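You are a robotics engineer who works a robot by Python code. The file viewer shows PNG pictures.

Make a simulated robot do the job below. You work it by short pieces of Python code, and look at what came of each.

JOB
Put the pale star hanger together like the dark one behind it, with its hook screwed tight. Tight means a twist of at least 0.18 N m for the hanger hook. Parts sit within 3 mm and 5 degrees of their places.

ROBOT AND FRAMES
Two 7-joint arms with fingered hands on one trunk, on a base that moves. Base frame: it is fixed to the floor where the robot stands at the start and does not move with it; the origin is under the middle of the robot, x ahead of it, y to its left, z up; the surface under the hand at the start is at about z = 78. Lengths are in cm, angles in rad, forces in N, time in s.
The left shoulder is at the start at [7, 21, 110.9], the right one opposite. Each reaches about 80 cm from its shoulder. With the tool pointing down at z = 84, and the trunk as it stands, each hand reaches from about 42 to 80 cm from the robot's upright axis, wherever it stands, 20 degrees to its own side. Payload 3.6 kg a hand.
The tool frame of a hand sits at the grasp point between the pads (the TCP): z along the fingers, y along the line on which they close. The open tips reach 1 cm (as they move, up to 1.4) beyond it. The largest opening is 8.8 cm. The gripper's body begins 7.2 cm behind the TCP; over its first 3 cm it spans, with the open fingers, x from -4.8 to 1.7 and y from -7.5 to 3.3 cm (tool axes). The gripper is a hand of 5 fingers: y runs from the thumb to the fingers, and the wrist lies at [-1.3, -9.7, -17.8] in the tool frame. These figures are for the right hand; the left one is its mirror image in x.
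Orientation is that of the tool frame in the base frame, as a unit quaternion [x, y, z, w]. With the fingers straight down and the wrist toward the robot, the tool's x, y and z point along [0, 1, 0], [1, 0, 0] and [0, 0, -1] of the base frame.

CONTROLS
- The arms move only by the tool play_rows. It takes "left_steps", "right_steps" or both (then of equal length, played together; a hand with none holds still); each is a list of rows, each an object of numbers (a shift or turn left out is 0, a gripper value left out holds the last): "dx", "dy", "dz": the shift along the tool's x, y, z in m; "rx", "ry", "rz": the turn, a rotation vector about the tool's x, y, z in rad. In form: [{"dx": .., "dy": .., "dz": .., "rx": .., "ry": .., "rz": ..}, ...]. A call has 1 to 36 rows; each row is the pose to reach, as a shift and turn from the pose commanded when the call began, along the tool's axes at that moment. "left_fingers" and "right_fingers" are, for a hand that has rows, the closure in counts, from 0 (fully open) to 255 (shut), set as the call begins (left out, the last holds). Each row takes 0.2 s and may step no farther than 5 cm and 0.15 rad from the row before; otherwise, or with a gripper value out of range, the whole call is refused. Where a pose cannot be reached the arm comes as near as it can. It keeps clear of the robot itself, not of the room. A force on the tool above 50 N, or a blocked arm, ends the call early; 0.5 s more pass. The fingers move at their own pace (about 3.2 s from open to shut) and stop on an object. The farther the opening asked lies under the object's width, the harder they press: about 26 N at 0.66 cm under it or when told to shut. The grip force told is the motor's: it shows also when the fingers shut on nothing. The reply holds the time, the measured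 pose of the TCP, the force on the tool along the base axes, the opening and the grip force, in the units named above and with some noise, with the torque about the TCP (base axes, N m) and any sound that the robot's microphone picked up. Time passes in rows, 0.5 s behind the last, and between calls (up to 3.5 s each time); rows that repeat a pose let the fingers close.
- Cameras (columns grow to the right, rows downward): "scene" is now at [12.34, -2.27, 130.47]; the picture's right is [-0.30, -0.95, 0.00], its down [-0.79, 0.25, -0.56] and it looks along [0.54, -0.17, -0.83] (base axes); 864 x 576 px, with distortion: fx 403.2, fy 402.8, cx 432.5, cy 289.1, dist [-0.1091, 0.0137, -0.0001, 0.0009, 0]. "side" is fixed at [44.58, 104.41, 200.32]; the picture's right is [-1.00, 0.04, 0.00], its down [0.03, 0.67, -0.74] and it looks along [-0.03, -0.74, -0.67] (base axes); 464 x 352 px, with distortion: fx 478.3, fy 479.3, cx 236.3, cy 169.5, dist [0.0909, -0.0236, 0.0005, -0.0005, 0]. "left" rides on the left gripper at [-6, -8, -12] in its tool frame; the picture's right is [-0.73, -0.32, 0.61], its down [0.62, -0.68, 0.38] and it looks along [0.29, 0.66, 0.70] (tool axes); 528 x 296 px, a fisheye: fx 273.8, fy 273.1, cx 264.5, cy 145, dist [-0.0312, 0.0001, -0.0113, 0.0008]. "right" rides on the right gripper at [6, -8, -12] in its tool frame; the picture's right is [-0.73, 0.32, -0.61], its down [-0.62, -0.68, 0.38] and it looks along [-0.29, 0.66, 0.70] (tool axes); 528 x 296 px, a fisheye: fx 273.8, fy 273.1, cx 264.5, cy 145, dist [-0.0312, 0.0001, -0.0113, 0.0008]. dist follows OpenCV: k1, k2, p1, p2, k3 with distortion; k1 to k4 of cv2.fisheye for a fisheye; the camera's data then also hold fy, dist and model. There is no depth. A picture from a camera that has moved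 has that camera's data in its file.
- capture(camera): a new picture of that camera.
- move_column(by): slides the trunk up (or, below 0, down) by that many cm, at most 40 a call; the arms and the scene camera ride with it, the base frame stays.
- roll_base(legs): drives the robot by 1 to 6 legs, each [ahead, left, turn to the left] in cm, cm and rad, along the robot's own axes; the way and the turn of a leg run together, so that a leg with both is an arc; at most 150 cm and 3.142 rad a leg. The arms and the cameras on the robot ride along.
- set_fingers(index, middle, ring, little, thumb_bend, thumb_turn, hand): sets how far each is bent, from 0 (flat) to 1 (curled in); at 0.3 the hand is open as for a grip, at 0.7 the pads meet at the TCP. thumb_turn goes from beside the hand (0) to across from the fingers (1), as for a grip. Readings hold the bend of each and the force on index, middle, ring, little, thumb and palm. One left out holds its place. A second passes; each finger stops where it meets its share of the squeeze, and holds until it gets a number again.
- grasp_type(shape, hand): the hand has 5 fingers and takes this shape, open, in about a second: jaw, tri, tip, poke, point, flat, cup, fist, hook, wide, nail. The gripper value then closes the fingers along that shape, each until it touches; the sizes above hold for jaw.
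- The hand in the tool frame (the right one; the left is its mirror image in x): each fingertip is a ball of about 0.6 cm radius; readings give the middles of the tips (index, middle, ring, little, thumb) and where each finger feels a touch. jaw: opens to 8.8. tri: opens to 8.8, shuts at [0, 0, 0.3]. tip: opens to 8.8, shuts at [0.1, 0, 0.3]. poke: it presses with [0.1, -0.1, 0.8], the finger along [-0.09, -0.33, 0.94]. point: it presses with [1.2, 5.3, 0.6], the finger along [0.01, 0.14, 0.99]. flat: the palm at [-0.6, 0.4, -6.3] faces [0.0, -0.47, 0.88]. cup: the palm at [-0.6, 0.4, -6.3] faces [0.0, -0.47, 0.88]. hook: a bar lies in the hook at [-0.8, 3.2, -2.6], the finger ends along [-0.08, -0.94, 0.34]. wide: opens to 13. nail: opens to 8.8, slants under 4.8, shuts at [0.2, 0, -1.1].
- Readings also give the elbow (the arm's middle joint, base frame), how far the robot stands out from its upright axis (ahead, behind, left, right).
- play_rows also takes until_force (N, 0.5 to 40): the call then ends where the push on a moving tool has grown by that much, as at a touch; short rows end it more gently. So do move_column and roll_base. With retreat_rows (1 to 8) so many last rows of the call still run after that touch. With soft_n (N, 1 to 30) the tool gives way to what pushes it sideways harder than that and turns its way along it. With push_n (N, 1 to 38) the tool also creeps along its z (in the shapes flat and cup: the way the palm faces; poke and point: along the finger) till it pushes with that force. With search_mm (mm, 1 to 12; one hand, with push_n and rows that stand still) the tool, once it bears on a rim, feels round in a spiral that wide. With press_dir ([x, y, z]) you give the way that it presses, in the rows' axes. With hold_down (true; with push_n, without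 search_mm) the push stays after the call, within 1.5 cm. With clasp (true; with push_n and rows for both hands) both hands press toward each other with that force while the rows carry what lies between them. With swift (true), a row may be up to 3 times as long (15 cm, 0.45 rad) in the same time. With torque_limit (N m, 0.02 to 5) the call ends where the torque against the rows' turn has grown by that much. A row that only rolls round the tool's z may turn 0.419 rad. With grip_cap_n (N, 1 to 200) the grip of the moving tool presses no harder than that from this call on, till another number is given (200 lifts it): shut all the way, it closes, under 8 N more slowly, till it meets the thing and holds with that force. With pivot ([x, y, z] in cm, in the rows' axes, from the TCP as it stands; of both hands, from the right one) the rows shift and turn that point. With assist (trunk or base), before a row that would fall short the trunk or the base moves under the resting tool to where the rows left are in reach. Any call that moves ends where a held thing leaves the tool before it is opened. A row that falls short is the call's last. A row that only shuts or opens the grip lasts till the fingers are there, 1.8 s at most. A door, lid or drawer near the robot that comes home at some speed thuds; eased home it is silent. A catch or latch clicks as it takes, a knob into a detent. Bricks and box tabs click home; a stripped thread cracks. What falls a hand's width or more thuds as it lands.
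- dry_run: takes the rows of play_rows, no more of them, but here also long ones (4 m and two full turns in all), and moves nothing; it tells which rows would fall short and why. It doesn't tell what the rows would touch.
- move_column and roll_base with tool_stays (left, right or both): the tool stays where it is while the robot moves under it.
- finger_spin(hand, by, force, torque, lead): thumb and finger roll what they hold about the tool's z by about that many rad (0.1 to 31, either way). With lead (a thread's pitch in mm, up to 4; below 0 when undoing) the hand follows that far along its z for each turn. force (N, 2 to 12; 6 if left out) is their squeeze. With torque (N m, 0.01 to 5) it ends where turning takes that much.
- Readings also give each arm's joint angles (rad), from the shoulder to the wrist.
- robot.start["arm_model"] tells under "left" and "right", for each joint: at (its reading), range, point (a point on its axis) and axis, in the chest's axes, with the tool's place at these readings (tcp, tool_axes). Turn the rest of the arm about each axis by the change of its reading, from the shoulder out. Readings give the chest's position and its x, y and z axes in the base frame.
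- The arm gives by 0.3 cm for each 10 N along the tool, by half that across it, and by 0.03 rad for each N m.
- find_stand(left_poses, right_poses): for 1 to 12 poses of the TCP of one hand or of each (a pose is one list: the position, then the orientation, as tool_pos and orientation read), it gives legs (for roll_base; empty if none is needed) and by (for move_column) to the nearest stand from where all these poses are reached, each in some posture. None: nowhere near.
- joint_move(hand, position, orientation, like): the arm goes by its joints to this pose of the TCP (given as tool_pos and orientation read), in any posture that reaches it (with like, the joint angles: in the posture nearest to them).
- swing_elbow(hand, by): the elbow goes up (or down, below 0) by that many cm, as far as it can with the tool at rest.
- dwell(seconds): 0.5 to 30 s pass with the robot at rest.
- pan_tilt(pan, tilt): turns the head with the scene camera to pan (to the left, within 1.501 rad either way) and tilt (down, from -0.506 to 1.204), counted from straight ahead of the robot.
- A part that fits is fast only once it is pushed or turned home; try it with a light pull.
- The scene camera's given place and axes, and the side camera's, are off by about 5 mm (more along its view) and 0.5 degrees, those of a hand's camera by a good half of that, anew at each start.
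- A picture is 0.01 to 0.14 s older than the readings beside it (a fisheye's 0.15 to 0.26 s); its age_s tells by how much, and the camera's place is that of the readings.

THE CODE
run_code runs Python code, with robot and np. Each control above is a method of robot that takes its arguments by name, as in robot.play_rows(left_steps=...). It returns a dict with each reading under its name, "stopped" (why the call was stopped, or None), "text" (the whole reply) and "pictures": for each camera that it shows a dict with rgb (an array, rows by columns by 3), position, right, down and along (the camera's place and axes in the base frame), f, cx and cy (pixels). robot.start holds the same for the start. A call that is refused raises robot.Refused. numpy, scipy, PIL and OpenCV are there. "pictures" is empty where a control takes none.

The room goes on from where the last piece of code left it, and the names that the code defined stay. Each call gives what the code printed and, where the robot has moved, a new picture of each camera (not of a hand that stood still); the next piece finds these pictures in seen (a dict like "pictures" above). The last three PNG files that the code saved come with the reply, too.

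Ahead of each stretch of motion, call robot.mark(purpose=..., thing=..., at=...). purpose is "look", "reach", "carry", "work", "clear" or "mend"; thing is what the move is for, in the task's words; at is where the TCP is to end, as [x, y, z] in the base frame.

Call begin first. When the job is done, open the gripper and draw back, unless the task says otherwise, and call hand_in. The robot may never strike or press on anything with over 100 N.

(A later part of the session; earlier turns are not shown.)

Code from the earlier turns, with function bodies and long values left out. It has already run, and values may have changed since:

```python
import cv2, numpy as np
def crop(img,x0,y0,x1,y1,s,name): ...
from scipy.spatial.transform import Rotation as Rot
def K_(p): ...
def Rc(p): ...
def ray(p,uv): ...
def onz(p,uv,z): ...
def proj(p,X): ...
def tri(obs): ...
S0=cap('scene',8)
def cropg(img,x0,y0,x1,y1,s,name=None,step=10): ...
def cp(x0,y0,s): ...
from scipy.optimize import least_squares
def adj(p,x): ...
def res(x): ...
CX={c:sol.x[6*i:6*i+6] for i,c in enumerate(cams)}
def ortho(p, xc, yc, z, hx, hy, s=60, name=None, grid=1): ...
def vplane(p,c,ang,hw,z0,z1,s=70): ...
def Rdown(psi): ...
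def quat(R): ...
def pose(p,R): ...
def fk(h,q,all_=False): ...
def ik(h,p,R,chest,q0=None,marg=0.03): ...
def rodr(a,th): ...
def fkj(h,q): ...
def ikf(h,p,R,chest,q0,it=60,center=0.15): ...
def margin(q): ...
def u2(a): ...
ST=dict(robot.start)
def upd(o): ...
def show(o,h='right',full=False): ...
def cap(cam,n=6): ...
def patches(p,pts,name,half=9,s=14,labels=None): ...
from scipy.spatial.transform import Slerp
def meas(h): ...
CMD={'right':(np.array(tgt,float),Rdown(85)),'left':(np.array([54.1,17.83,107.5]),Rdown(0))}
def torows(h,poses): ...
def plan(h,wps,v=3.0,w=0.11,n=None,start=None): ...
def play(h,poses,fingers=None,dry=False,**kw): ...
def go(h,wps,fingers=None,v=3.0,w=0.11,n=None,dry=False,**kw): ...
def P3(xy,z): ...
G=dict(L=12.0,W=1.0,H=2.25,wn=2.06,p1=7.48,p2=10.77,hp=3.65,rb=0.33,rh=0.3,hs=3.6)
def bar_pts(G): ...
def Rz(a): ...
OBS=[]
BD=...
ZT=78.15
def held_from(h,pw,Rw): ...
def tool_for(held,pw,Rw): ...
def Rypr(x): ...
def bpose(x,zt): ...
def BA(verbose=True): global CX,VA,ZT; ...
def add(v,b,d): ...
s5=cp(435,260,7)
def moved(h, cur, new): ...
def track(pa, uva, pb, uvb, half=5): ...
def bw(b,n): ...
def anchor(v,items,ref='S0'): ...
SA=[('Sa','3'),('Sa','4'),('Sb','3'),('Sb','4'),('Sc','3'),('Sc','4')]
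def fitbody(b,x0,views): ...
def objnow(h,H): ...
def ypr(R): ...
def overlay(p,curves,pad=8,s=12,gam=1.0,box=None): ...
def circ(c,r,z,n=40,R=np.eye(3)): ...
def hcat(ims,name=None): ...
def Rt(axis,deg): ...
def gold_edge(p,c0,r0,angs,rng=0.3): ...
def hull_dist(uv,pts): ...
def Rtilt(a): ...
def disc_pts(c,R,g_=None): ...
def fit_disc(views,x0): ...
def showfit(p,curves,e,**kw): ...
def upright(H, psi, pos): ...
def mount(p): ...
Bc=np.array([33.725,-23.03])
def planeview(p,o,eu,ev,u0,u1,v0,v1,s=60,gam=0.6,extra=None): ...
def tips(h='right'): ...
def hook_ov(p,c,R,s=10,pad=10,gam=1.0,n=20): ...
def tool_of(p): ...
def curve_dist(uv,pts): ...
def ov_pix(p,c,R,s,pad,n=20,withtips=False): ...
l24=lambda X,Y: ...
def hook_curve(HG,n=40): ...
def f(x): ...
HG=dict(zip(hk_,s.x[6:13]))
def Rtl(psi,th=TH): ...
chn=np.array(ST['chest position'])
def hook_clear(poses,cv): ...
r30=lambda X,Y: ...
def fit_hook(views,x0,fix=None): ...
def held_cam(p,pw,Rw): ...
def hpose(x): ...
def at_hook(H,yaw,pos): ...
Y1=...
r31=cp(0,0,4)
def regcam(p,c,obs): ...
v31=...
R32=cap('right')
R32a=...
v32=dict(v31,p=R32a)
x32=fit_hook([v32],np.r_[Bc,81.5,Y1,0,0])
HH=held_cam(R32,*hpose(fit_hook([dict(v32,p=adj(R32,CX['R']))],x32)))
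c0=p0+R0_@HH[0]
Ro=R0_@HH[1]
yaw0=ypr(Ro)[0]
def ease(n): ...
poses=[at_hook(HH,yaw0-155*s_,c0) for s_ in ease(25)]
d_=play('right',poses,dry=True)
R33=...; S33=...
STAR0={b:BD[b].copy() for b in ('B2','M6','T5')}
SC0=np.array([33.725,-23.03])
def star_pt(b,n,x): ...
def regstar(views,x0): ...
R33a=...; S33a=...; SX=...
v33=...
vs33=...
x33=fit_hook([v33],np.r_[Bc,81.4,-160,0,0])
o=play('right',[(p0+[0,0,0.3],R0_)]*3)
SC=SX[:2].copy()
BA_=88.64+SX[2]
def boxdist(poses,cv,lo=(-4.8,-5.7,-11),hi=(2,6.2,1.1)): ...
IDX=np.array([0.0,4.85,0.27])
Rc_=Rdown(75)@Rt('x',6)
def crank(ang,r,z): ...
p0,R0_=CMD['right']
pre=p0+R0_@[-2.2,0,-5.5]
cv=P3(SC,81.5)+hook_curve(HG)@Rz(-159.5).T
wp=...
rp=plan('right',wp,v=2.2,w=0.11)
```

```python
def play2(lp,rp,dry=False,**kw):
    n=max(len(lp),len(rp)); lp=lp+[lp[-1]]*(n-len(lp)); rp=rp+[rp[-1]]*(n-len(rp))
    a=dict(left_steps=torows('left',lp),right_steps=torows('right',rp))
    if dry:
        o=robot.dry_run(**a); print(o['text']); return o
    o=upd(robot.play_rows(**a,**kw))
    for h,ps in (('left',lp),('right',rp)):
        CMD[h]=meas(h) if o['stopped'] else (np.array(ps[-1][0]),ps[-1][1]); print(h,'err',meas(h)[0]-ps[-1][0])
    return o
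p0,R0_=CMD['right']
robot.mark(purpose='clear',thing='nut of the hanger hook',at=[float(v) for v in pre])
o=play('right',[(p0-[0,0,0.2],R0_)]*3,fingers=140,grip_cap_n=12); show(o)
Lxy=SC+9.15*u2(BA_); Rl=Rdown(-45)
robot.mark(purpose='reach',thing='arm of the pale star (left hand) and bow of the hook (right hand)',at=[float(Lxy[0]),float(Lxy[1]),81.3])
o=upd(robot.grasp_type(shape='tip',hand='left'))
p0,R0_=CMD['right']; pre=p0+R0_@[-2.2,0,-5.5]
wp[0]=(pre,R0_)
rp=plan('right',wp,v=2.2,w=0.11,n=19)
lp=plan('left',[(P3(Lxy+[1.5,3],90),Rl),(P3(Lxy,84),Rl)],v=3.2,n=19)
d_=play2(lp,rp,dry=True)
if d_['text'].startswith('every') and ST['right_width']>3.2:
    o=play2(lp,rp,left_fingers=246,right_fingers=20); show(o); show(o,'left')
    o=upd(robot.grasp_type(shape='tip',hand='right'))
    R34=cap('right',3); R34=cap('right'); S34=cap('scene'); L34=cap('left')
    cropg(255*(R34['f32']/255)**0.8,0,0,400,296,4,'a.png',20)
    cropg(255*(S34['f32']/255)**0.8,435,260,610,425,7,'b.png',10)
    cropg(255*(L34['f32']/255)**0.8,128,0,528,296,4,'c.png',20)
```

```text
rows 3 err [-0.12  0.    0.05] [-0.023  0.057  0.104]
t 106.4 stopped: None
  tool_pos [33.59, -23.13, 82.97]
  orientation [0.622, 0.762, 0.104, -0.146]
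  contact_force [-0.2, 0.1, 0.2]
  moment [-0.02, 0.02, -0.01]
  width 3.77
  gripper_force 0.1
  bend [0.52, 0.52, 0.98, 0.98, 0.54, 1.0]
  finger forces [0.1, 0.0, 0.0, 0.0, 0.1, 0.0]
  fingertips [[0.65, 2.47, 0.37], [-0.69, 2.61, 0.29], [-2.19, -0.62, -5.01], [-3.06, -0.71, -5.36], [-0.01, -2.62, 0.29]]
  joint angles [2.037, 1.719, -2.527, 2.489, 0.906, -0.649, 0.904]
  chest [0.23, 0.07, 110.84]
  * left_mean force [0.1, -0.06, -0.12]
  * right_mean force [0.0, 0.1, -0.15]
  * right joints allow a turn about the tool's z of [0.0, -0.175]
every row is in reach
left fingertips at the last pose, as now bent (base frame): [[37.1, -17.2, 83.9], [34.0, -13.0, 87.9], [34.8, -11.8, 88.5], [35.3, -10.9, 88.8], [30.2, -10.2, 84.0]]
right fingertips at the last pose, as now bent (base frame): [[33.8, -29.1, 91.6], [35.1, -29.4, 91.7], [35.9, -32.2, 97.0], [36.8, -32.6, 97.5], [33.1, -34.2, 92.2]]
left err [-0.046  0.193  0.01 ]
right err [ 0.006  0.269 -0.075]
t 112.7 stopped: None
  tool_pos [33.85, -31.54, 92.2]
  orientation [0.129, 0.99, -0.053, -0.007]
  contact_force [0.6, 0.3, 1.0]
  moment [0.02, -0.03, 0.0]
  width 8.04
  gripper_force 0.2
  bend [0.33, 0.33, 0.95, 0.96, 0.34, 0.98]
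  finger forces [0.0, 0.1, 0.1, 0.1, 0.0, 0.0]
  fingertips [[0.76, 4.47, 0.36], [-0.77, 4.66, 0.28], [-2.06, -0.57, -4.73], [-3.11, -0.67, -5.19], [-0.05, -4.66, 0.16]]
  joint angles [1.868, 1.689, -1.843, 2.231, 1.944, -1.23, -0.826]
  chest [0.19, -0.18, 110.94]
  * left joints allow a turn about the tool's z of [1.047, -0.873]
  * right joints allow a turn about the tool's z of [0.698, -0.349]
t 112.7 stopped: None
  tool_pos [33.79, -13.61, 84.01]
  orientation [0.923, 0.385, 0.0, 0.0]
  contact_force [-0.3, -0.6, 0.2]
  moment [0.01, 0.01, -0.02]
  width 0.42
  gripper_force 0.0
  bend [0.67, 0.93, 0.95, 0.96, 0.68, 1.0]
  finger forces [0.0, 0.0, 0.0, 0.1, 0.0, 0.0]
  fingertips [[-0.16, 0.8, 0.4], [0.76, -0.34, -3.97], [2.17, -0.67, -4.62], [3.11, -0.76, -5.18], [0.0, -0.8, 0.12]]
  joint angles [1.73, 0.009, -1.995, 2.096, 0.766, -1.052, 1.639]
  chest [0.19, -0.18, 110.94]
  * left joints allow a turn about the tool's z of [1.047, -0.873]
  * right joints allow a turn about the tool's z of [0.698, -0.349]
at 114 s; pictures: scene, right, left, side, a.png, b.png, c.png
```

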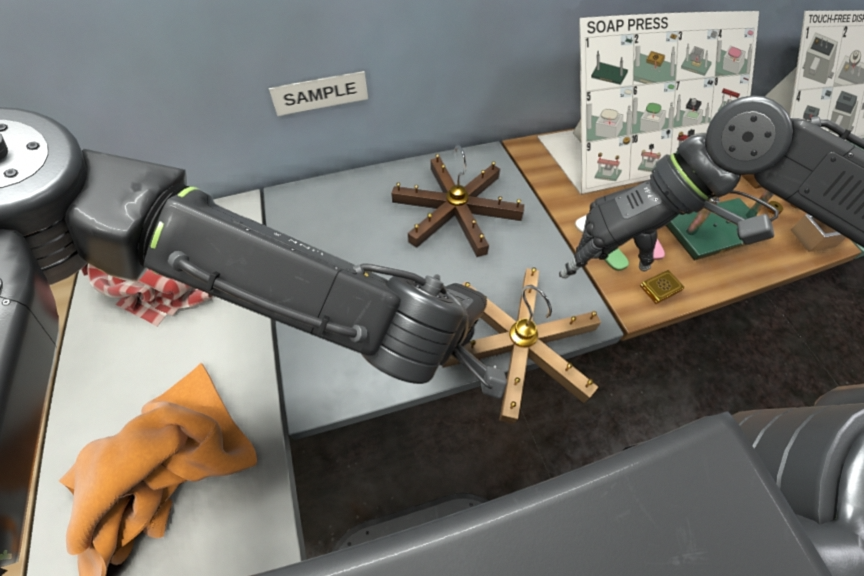

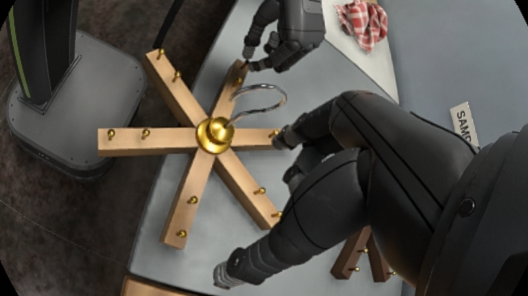

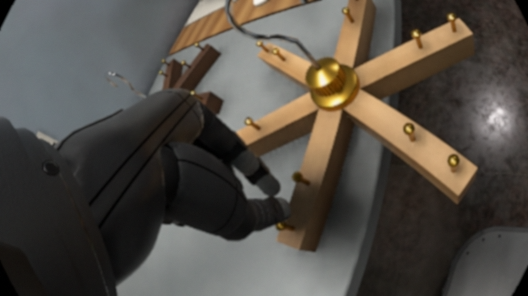

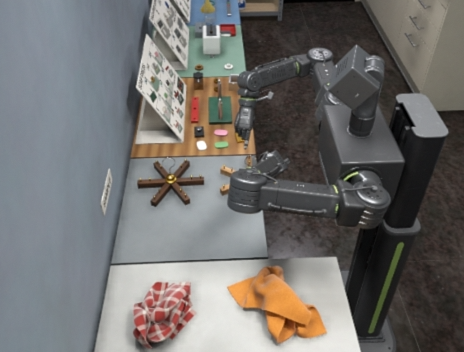

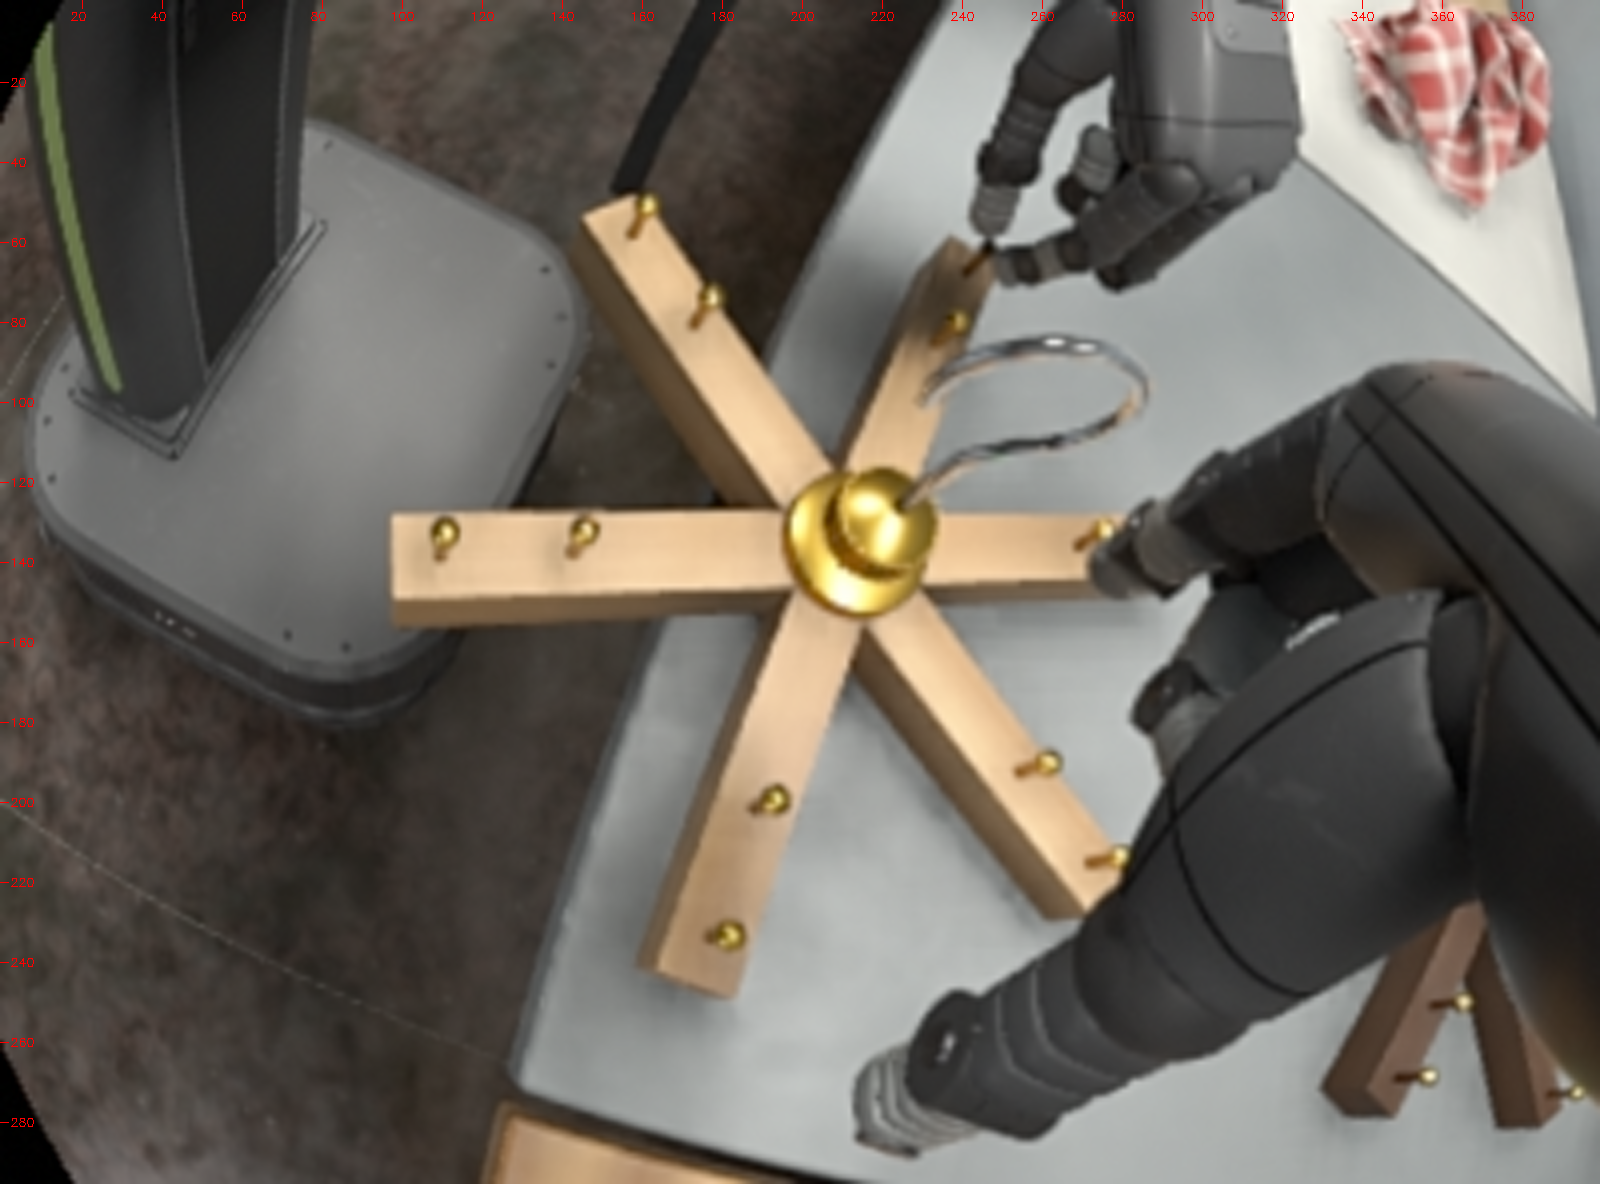

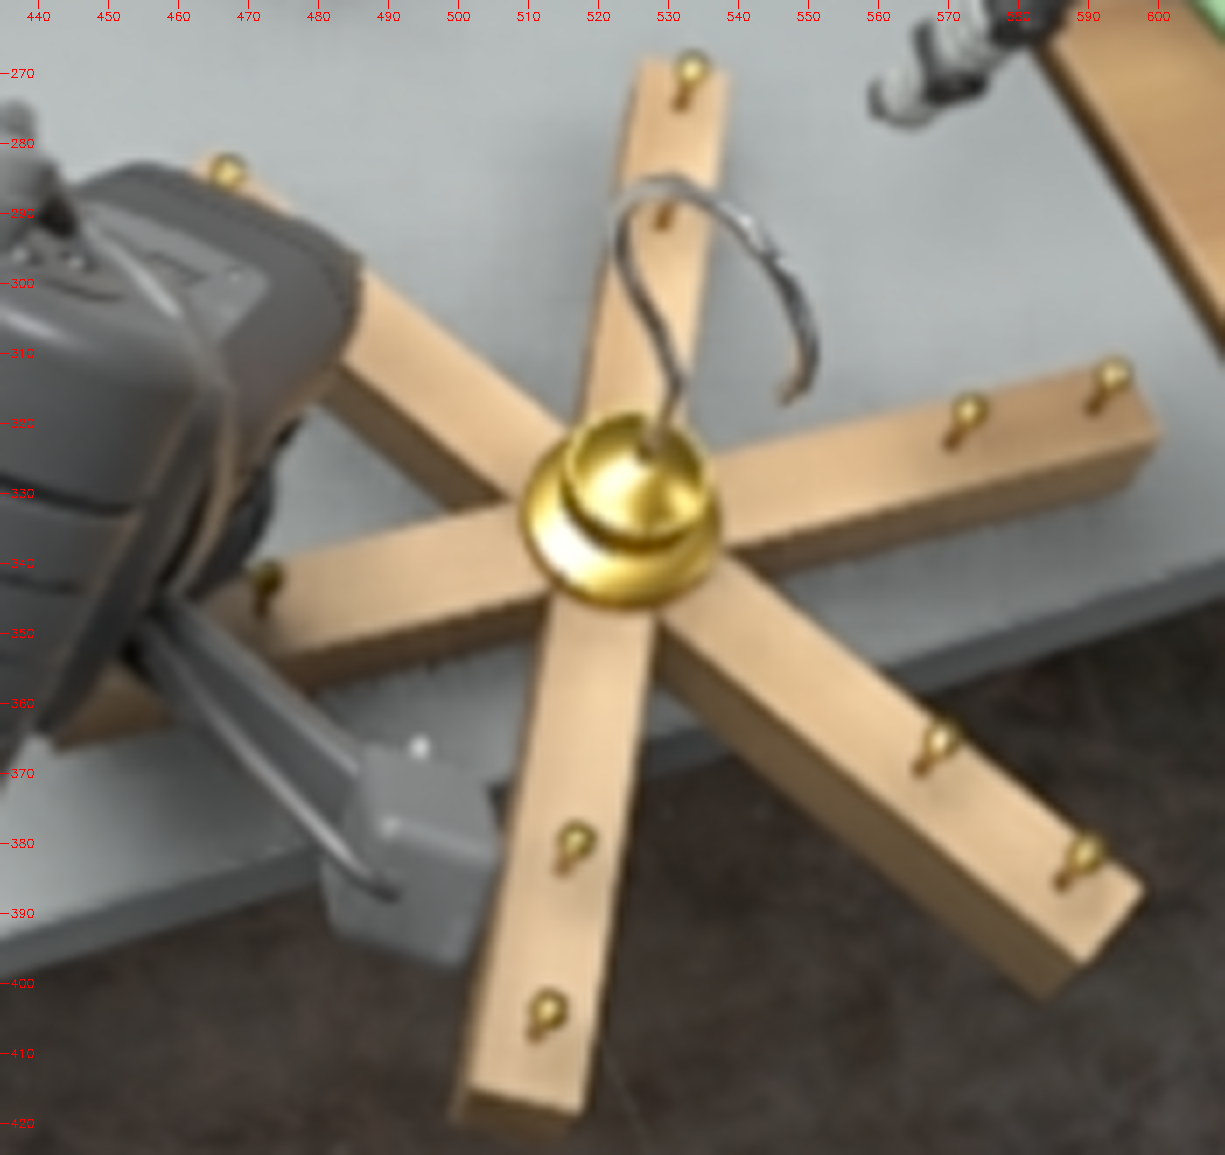

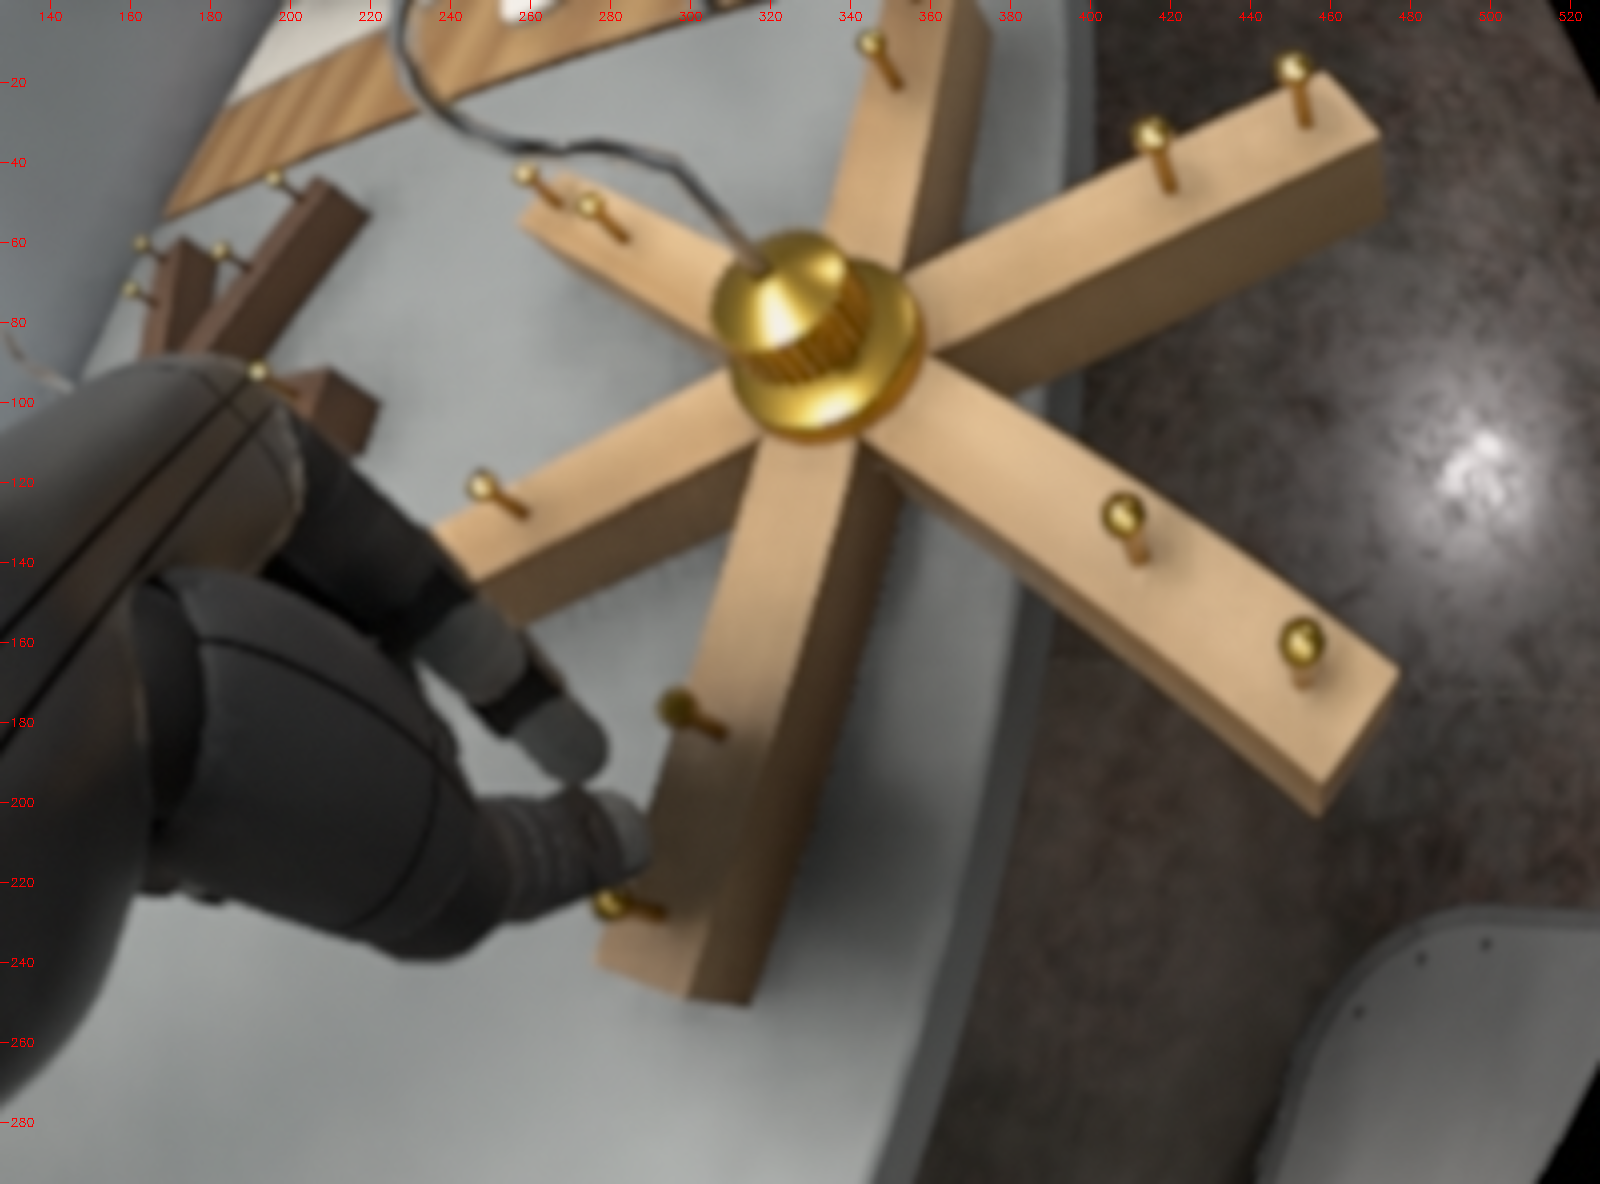

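```python
l34=cp(128,0,4)
OBR34={('M6','4'):r31(644,206),('M6','3'):r31(711,298),('B2','2'):r31(955,321),('T5','4'):r31(445,532),('T5','3'):r31(585,530),('B2','3'):r31(775,800),('B2','4'):r31(730,936),('M6','2'):r31(1048,763)}
OBS34={('B2','2'):s5(265,579),('B2','3'):s5(969,411),('B2','4'):s5(1113,374),('M6','1'):s5(692,68),('M6','3'):s5(576,840),('M6','4'):s5(548,1009),('T5','1'):s5(227,172),('T5','3'):s5(941,739),('T5','4'):s5(1084,854)}
OBL34={('B2','1'):l34(611,902),('B2','2'):l34(678,709),('B2','3'):l34(871,44),('M6','1'):l34(526,174),('M6','2'):l34(589,206),('M6','3'):l34(1124,515),('M6','4'):l34(1301,642),('T5','2'):l34(483,486),('T5','3'):l34(1152,135),('T5','4'):l34(1293,68)}
SX,(R34a,S34a,L34a)=regstar([(R34,'R',OBR34),(S34,'S',OBS34),(L34,'L',OBL34)],SX)
vr=dict(p=R34a,w=[r31(*q) for q in [(930,480),(970,455),(1030,445),(1090,430),(1135,405),(1135,372),(1085,348),(1020,347),(965,362)]],tip=r31(928,398),neck=r31(903,504),k=1.5)
vs_=dict(p=S34a,w=[s5(*q) for q in [(668,410),(672,365),(650,310),(622,250),(630,200),(670,183),(740,217),(790,285),(810,345)]],tip=s5(790,395),k=2)
vl=dict(p=L34a,w=[l34(*q) for q in [(735,238),(700,195),(640,155),(580,148),(510,145),(450,115),(410,70),(400,20)]],neck=l34(762,266))
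x34=fit_hook([vr,vs_,vl],np.r_[SC,81.5,-160,0,0])
SC=SX[:2].copy(); BA_=88.64+SX[2]
Lxy=SC+9.15*u2(BA_); print(Lxy, L34a['position']-adj(L34,CX['L'])['position'])
robot.mark(purpose='work',thing='arm of the pale star, held down',at=[float(Lxy[0]),float(Lxy[1]),81.3])
tg=Lxy+[0.05,-0.15]
o=play('left',[(P3(tg,z),Rl) for z in (83.4,82.8,82.3,81.9,81.6,81.35,81.15,81.0)],until_force=3); show(o,'left')
```

```text
star [ 33.611 -23.048  -0.664] rms 1.96
hook [  33.524  -22.964   81.473 -159.167    0.448    0.723] rms 0.56
[ 33.934 -13.903] [-0.18   0.106 -0.448]
rows 8 err [-0.114  0.133  0.56 ] [0.    0.    0.284]
t 116.0 stopped: stopped in row 8 (left hand): the force on the tool changed by as much as was asked; the commanded pose now lies on the row's line, as far along as the tool got
  tool_pos [33.87, -13.92, 81.56]
  orientation [0.923, 0.385, 0.0, 0.0]
  contact_force [0.7, -0.2, -0.9]
  moment [-0.01, -0.02, -0.03]
  width 0.42
  gripper_force 0.2
  bend [0.67, 0.93, 0.95, 0.96, 0.68, 1.0]
  finger forces [0.0, 0.1, 0.1, 0.0, 0.1, 0.0]
  fingertips [[-0.11, 0.73, 0.4], [0.76, -0.34, -3.97], [2.17, -0.67, -4.62], [3.11, -0.76, -5.18], [0.0, -0.8, 0.12]]
  joint angles [1.677, -0.014, -2.042, 2.053, 0.7, -1.038, 1.66]
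  chest [0.28, -0.25, 110.91]
  * left joints allow a turn about the tool's z of [1.396, -0.873]
  * stopped in row 8 (left hand) the force on the tool changed by as much as was asked; the commanded pose now lies on the row's line, as far along as the tool got
at 116 s; pictures: scene, left, side
```

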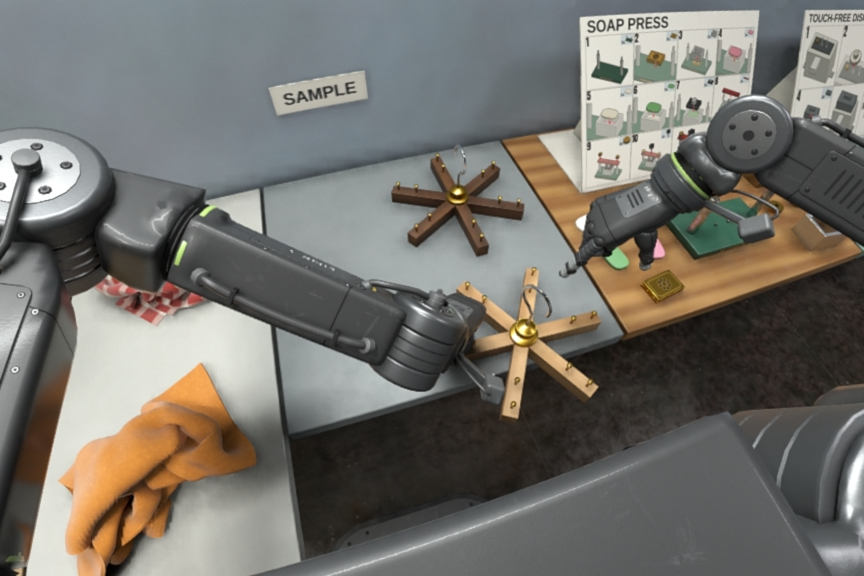

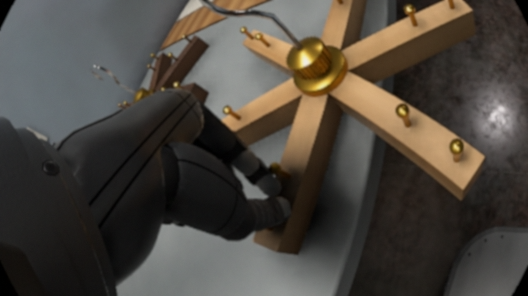

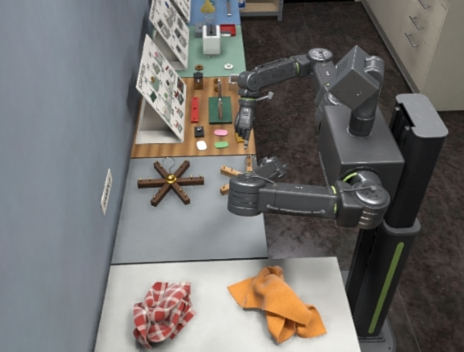

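```python
o=play('left',[CMD['left']]*5,push_n=14,hold_down=True); show(o,'left')
R35=cap('right'); S35=cap('scene'); L35=cap('left')
cropg(255*(R35['f32']/255)**0.7,190,20,330,160,8,'a.png',10)
print(ST['right_fingertips'],ST['right_tool_pos'],tool_of(R35)[0],CMD['right'][0],ST['right_joint angles'])
```

```text
rows 5 err [ 0.02 -0.08 -0.14] [-0.318 -0.132  0.284]
t 117.7 stopped: None
  tool_pos [33.89, -14.0, 81.42]
  orientation [0.923, 0.385, 0.0, 0.003]
  contact_force [2.8, -0.9, 13.3]
  moment [-0.08, -0.06, 0.01]
  width 0.42
  gripper_force 0.0
  bend [0.7, 0.93, 0.96, 0.97, 0.68, 1.0]
  finger forces [12.3, 0.0, 0.0, 0.0, 1.6, 0.0]
  fingertips [[-0.07, 0.52, 0.28], [0.76, -0.34, -3.97], [2.07, -0.62, -4.76], [3.14, -0.76, -5.27], [0.0, -0.61, 0.23]]
  joint angles [1.669, -0.012, -2.044, 2.051, 0.686, -1.04, 1.662]
  chest [0.23, -0.21, 110.93]
  * left_mean force [1.86, -0.78, 12.65]
  * left_still pressing with 14
  * left_touch [[-0.41, 0.58, 0.92], None, None, None, [-0.29, -0.6, 0.7]]
  * right_mean force [-0.08, 0.02, -0.01]
  * left joints allow a turn about the tool's z of [1.571, -0.873]
[[-0.02, 4.87, 0.15], [-0.76, -0.32, -4.0], [-2.06, -0.57, -4.73], [-3.11, -0.67, -5.19], [-0.07, -4.98, 0.16]] [33.63, -31.63, 92.22] [ 33.679 -31.724  92.184] [ 33.844 -31.809  92.275] [1.869, 1.689, -1.84, 2.229, 1.948, -1.234, -0.827]
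at 118 s; pictures: scene, side, a.png
```

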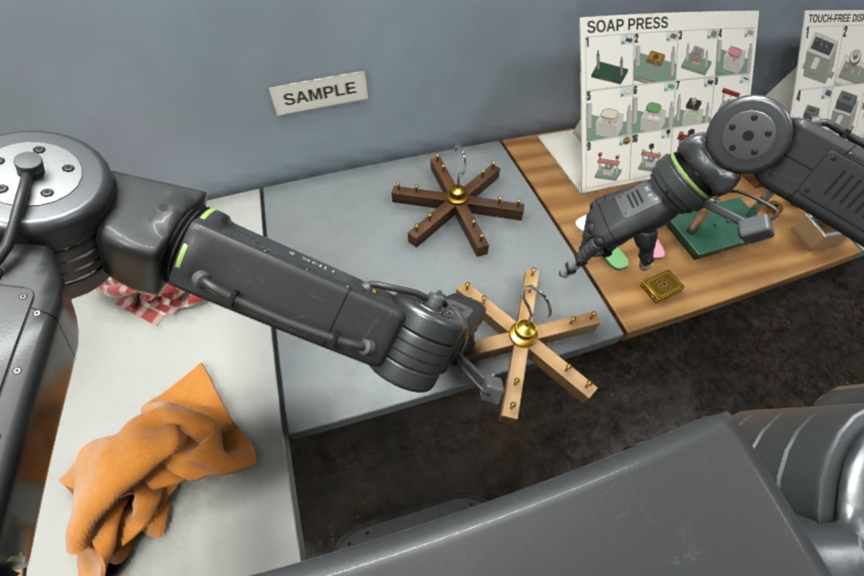

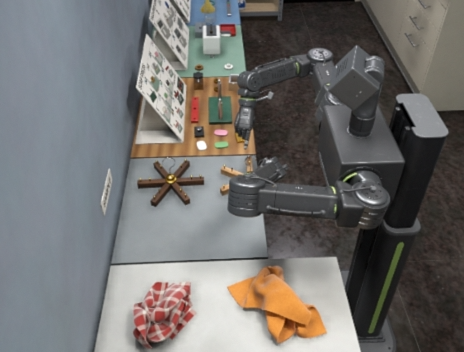

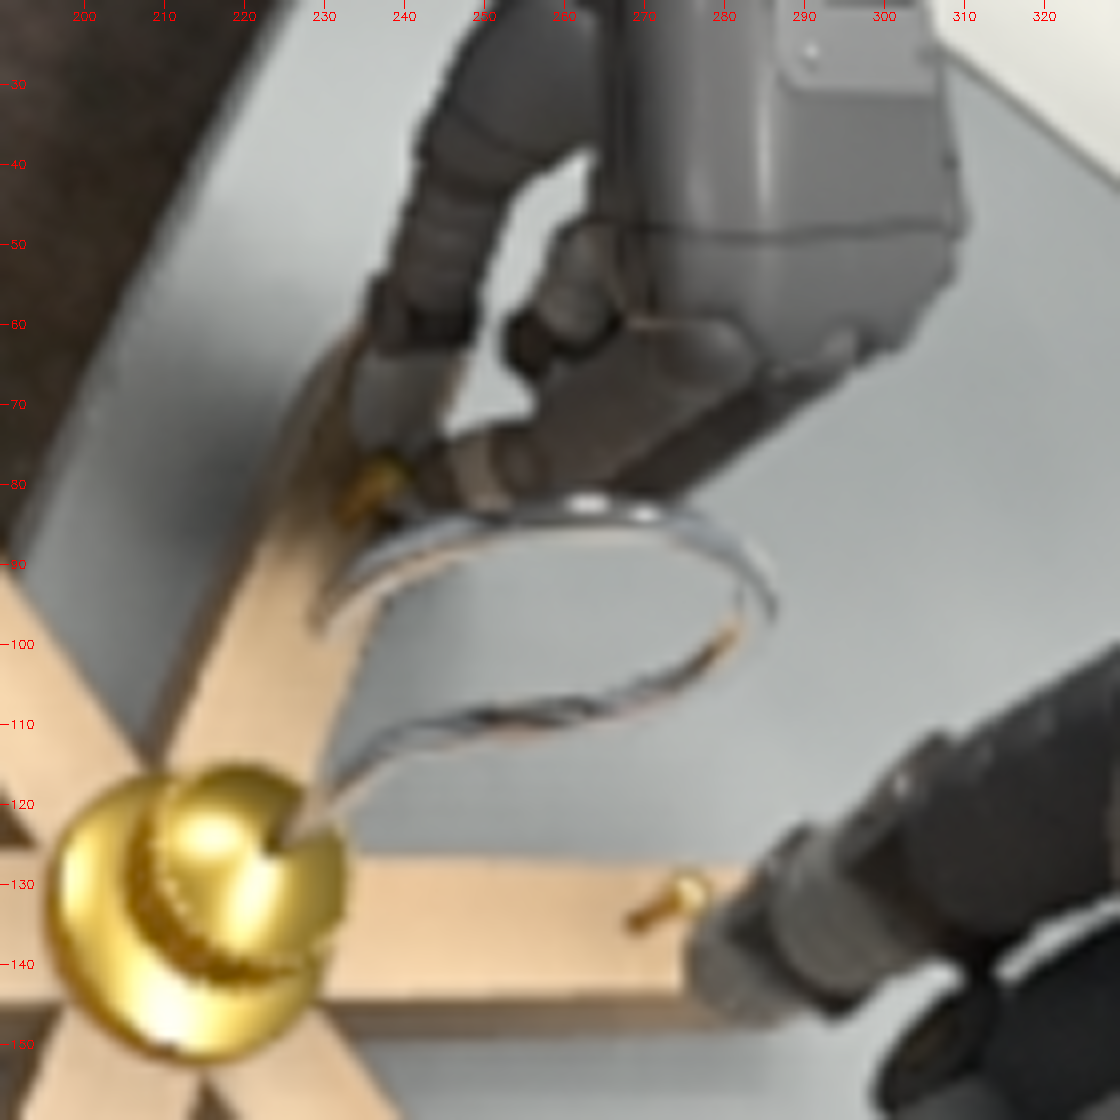

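```python
SC=np.array([33.55,-22.97]); IDX=np.array([-0.02,4.87,0.2])
robot.mark(purpose='work',thing='hanger hook',at=[float(v) for v in crank(0,0,90)[0]])
poses=[crank(*a) for a in [(288,4.1,91.1),(282,3.4,90.6),(272,2.7,90.25),(258,2.1,90.1),(240,1.8,90.1)]]+[crank(a,1.7,90.1) for a in range(220,-141,-20)]
d_=play('right',poses,dry=True)
if d_['text'].startswith('every'):
    o=play('right',poses,until_force=3.5); show(o); print(o['left_contact_force'],o.get('left_still pressing with'))
    R36=cap('right',2); R36=cap('right'); S36=cap('scene'); L36=cap('left')
    cropg(255*(R36['f32']/255)**0.8,100,60,380,296,4,'a.png',20)
    hcat([cropg(255*(p['f32']/255)**0.8,495,265,585,355,7) for p in (S35,S36)],'b.png')
    hcat([cropg(255*(p['f32']/255)**0.8,275,20,360,105,8) for p in (L35,L36)],'c.png')
```

```text
every row is in reach
right fingertips at the last pose, as now bent (base frame): [[32.1, -23.9, 90.0], [31.7, -28.7, 94.8], [32.9, -29.1, 95.5], [33.8, -29.5, 96.0], [29.6, -33.4, 91.2]]
rows 24 err [-0.4    1.976 -0.178] [-0.451  0.178 -0.306]
t 121.3 stopped: stopped in row 11 (right hand): the force on the tool changed by as much as was asked; the commanded pose now lies on the row's line, as far along as the tool got
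  tool_pos [30.58, -26.74, 90.63]
  orientation [0.133, 0.99, -0.056, -0.008]
  contact_force [0.6, -3.9, -4.0]
  moment [-0.16, 0.07, -0.1]
  width 7.72
  gripper_force 0.0
  bend [0.31, 0.93, 0.95, 0.96, 0.34, 0.98]
  finger forces [4.7, 0.0, 0.0, 0.1, 0.0, 0.1]
  fingertips [[0.11, 4.97, 0.16], [-0.76, -0.32, -4.0], [-2.06, -0.57, -4.73], [-3.11, -0.67, -5.19], [-0.07, -4.98, 0.16]]
  joint angles [1.806, 1.691, -1.845, 2.428, 1.827, -1.124, -0.635]
  chest [0.12, -0.26, 110.84]
  * left_still pressing with 14
  * left_touch [[-0.26, 1.06, 1.0], None, None, None, [0.2, -1.39, 1.0]]
  * right_touch [[-0.26, 5.43, -0.22], None, None, None, None]
  * right joints allow a turn about the tool's z of [0.175, -1.222]
  * stopped in row 11 (right hand) the force on the tool changed by as much as was asked; the commanded pose now lies on the row's line, as far along as the tool got
[-1.8, 3.2, 14.9] 14
at 122 s; pictures: scene, right, side, a.png, b.png, c.png
```

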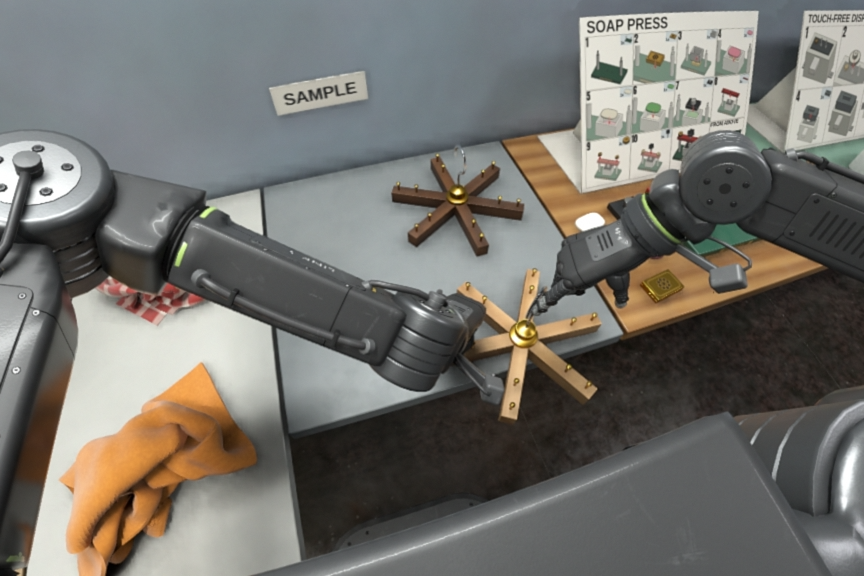

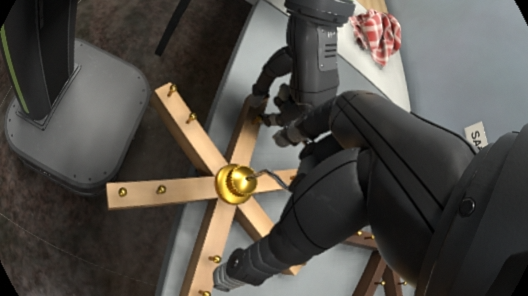

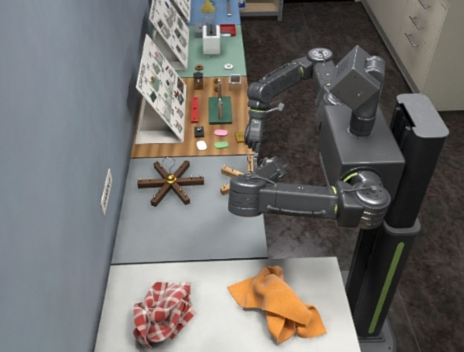

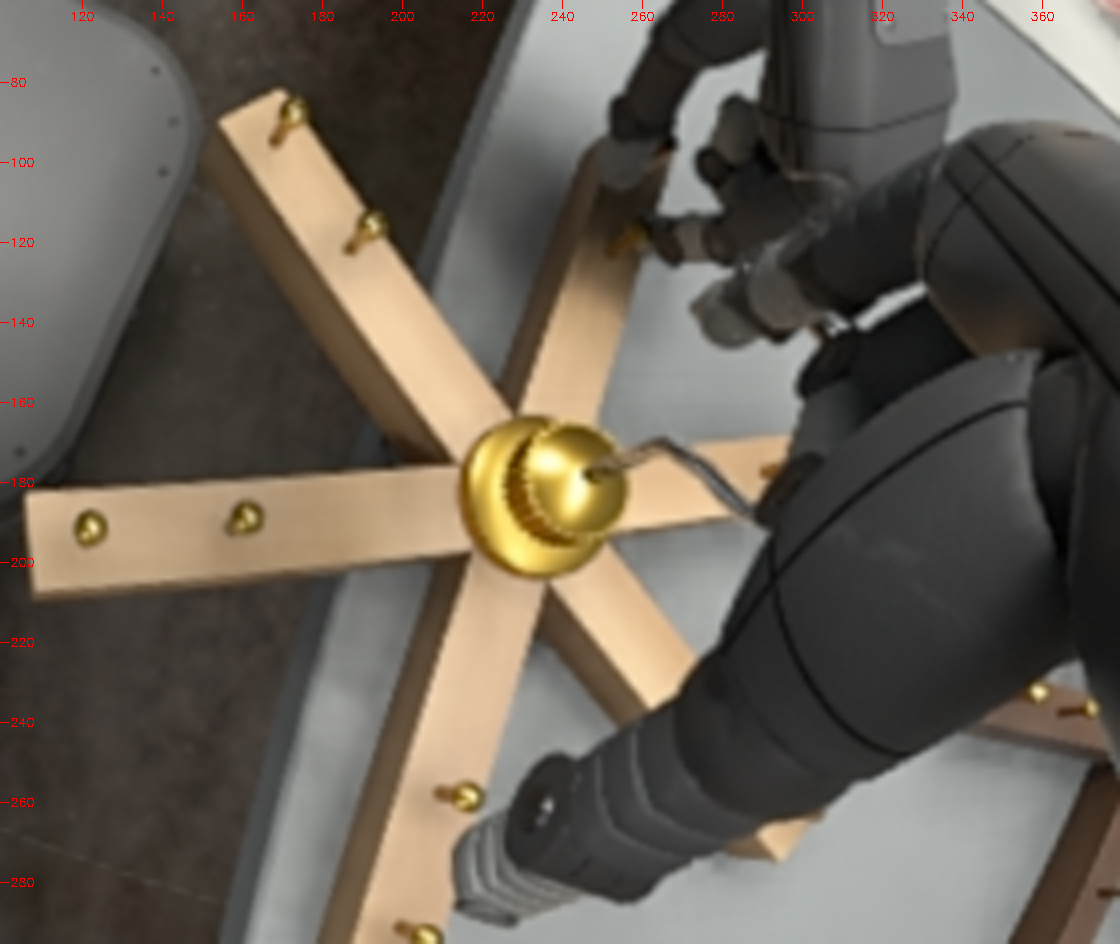

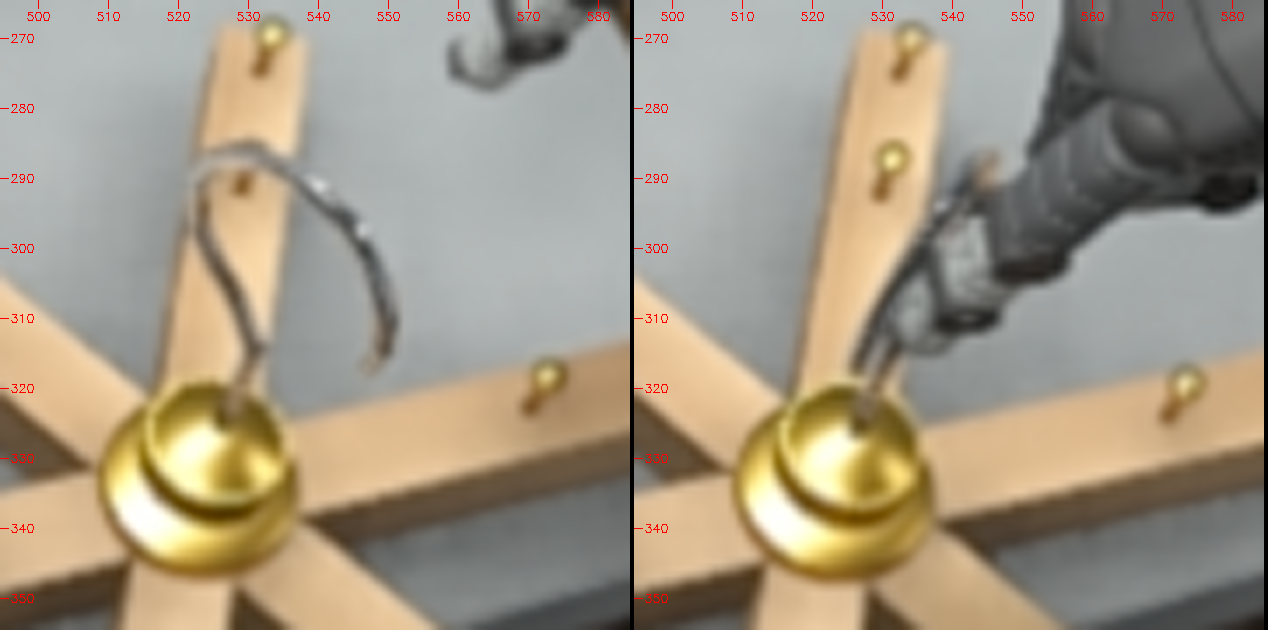

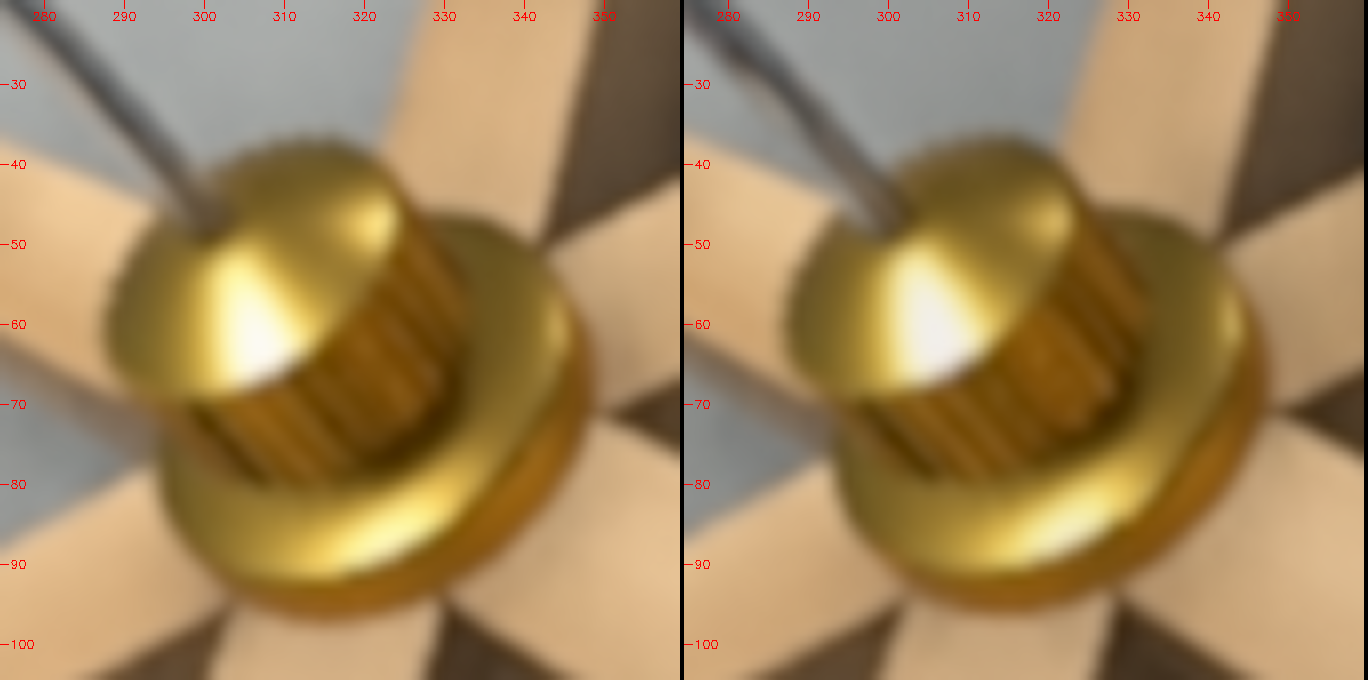

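```python
r36=cp(100,60,4)
def autoS(p,SXg,ref=S34,refobs=None):
    refobs=refobs or OBS34; pa=adj(p,CX['S']); out={}
    for (b,n),uv0 in refobs.items():
        uv,c=track(ref,uv0,p,proj(pa,star_pt(b,n,SXg))[0],half=4)
        if c>0.93: out[(b,n)]=uv
    for b,n in SA:
        uv0=[o_[3] for o_ in OBS if o_[:3]==('S0',b,n)][0]
        uv,c=track(S0,uv0,p,proj(pa,bw(b,n))[0])
        if c>0.95: out[(b,n)]=uv
    print(len(out),'scene points'); return out
SX35,(S35a,)=regstar([(S35,'S',autoS(S35,[33.5,-22.95,-0.7]))],[33.5,-22.95,-0.7])
ob=autoS(S36,[33.3,-23.0,-2])
SX,(S36a,)=regstar([(S36,'S',ob)],[33.3,-23.0,-2])
SX,(R36a,S36a)=regstar([(R36,'R',{('M6','4'):r36(291,111),('M6','3'):r36(371,226),('T5','4'):r36(90,528),('T5','3'):r36(247,518),('B2','3'):r36(468,796)}),(S36,'S',ob)],SX)
print(R36a['position']-adj(R36,CX['R'])['position'],tool_of(R36)[0],meas('right')[0])
s36=lambda X,Y:cp(495,265,7)(X-634,Y)
x36=fit_hook([dict(p=R36a,w=[r36(*q) for q in [(630,458),(690,460),(730,497)]],neck=r36(595,471)),dict(p=S36a,w=[s36(*q) for q in [(878,315),(915,245),(950,195),(985,162)]],tip=s36(860,368),k=2)],np.r_[SX[:2],81.45,138,0,0],fix=lambda x:[(x[2]-81.45)/0.1])
print(ST['left_fingertips'],ST['left_finger forces'],ST['left_tool_pos'])
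```

```text
13 scene points
star [ 33.504 -22.881  -0.665] rms 0.89
11 scene points
star [ 33.401 -22.874  -1.099] rms 0.55
star [ 33.403 -22.877  -1.143] rms 0.84
[-0.014  0.014  0.131] [ 30.573 -26.827  90.652] [ 30.58 -26.74  90.63]
hook [ 33.497 -22.736  81.446 126.819   0.771  -0.048] rms 0.19
[[-0.03, 0.91, 0.29], [0.69, -0.19, -3.91], [2.06, -0.59, -4.75], [3.11, -0.63, -5.15], [0.07, -1.24, 0.33]] [8.8, 0.0, 0.0, 0.0, 5.8, 0.0] [33.76, -13.84, 81.47]
at 122 s; pictures: none, as the robot has not moved
```

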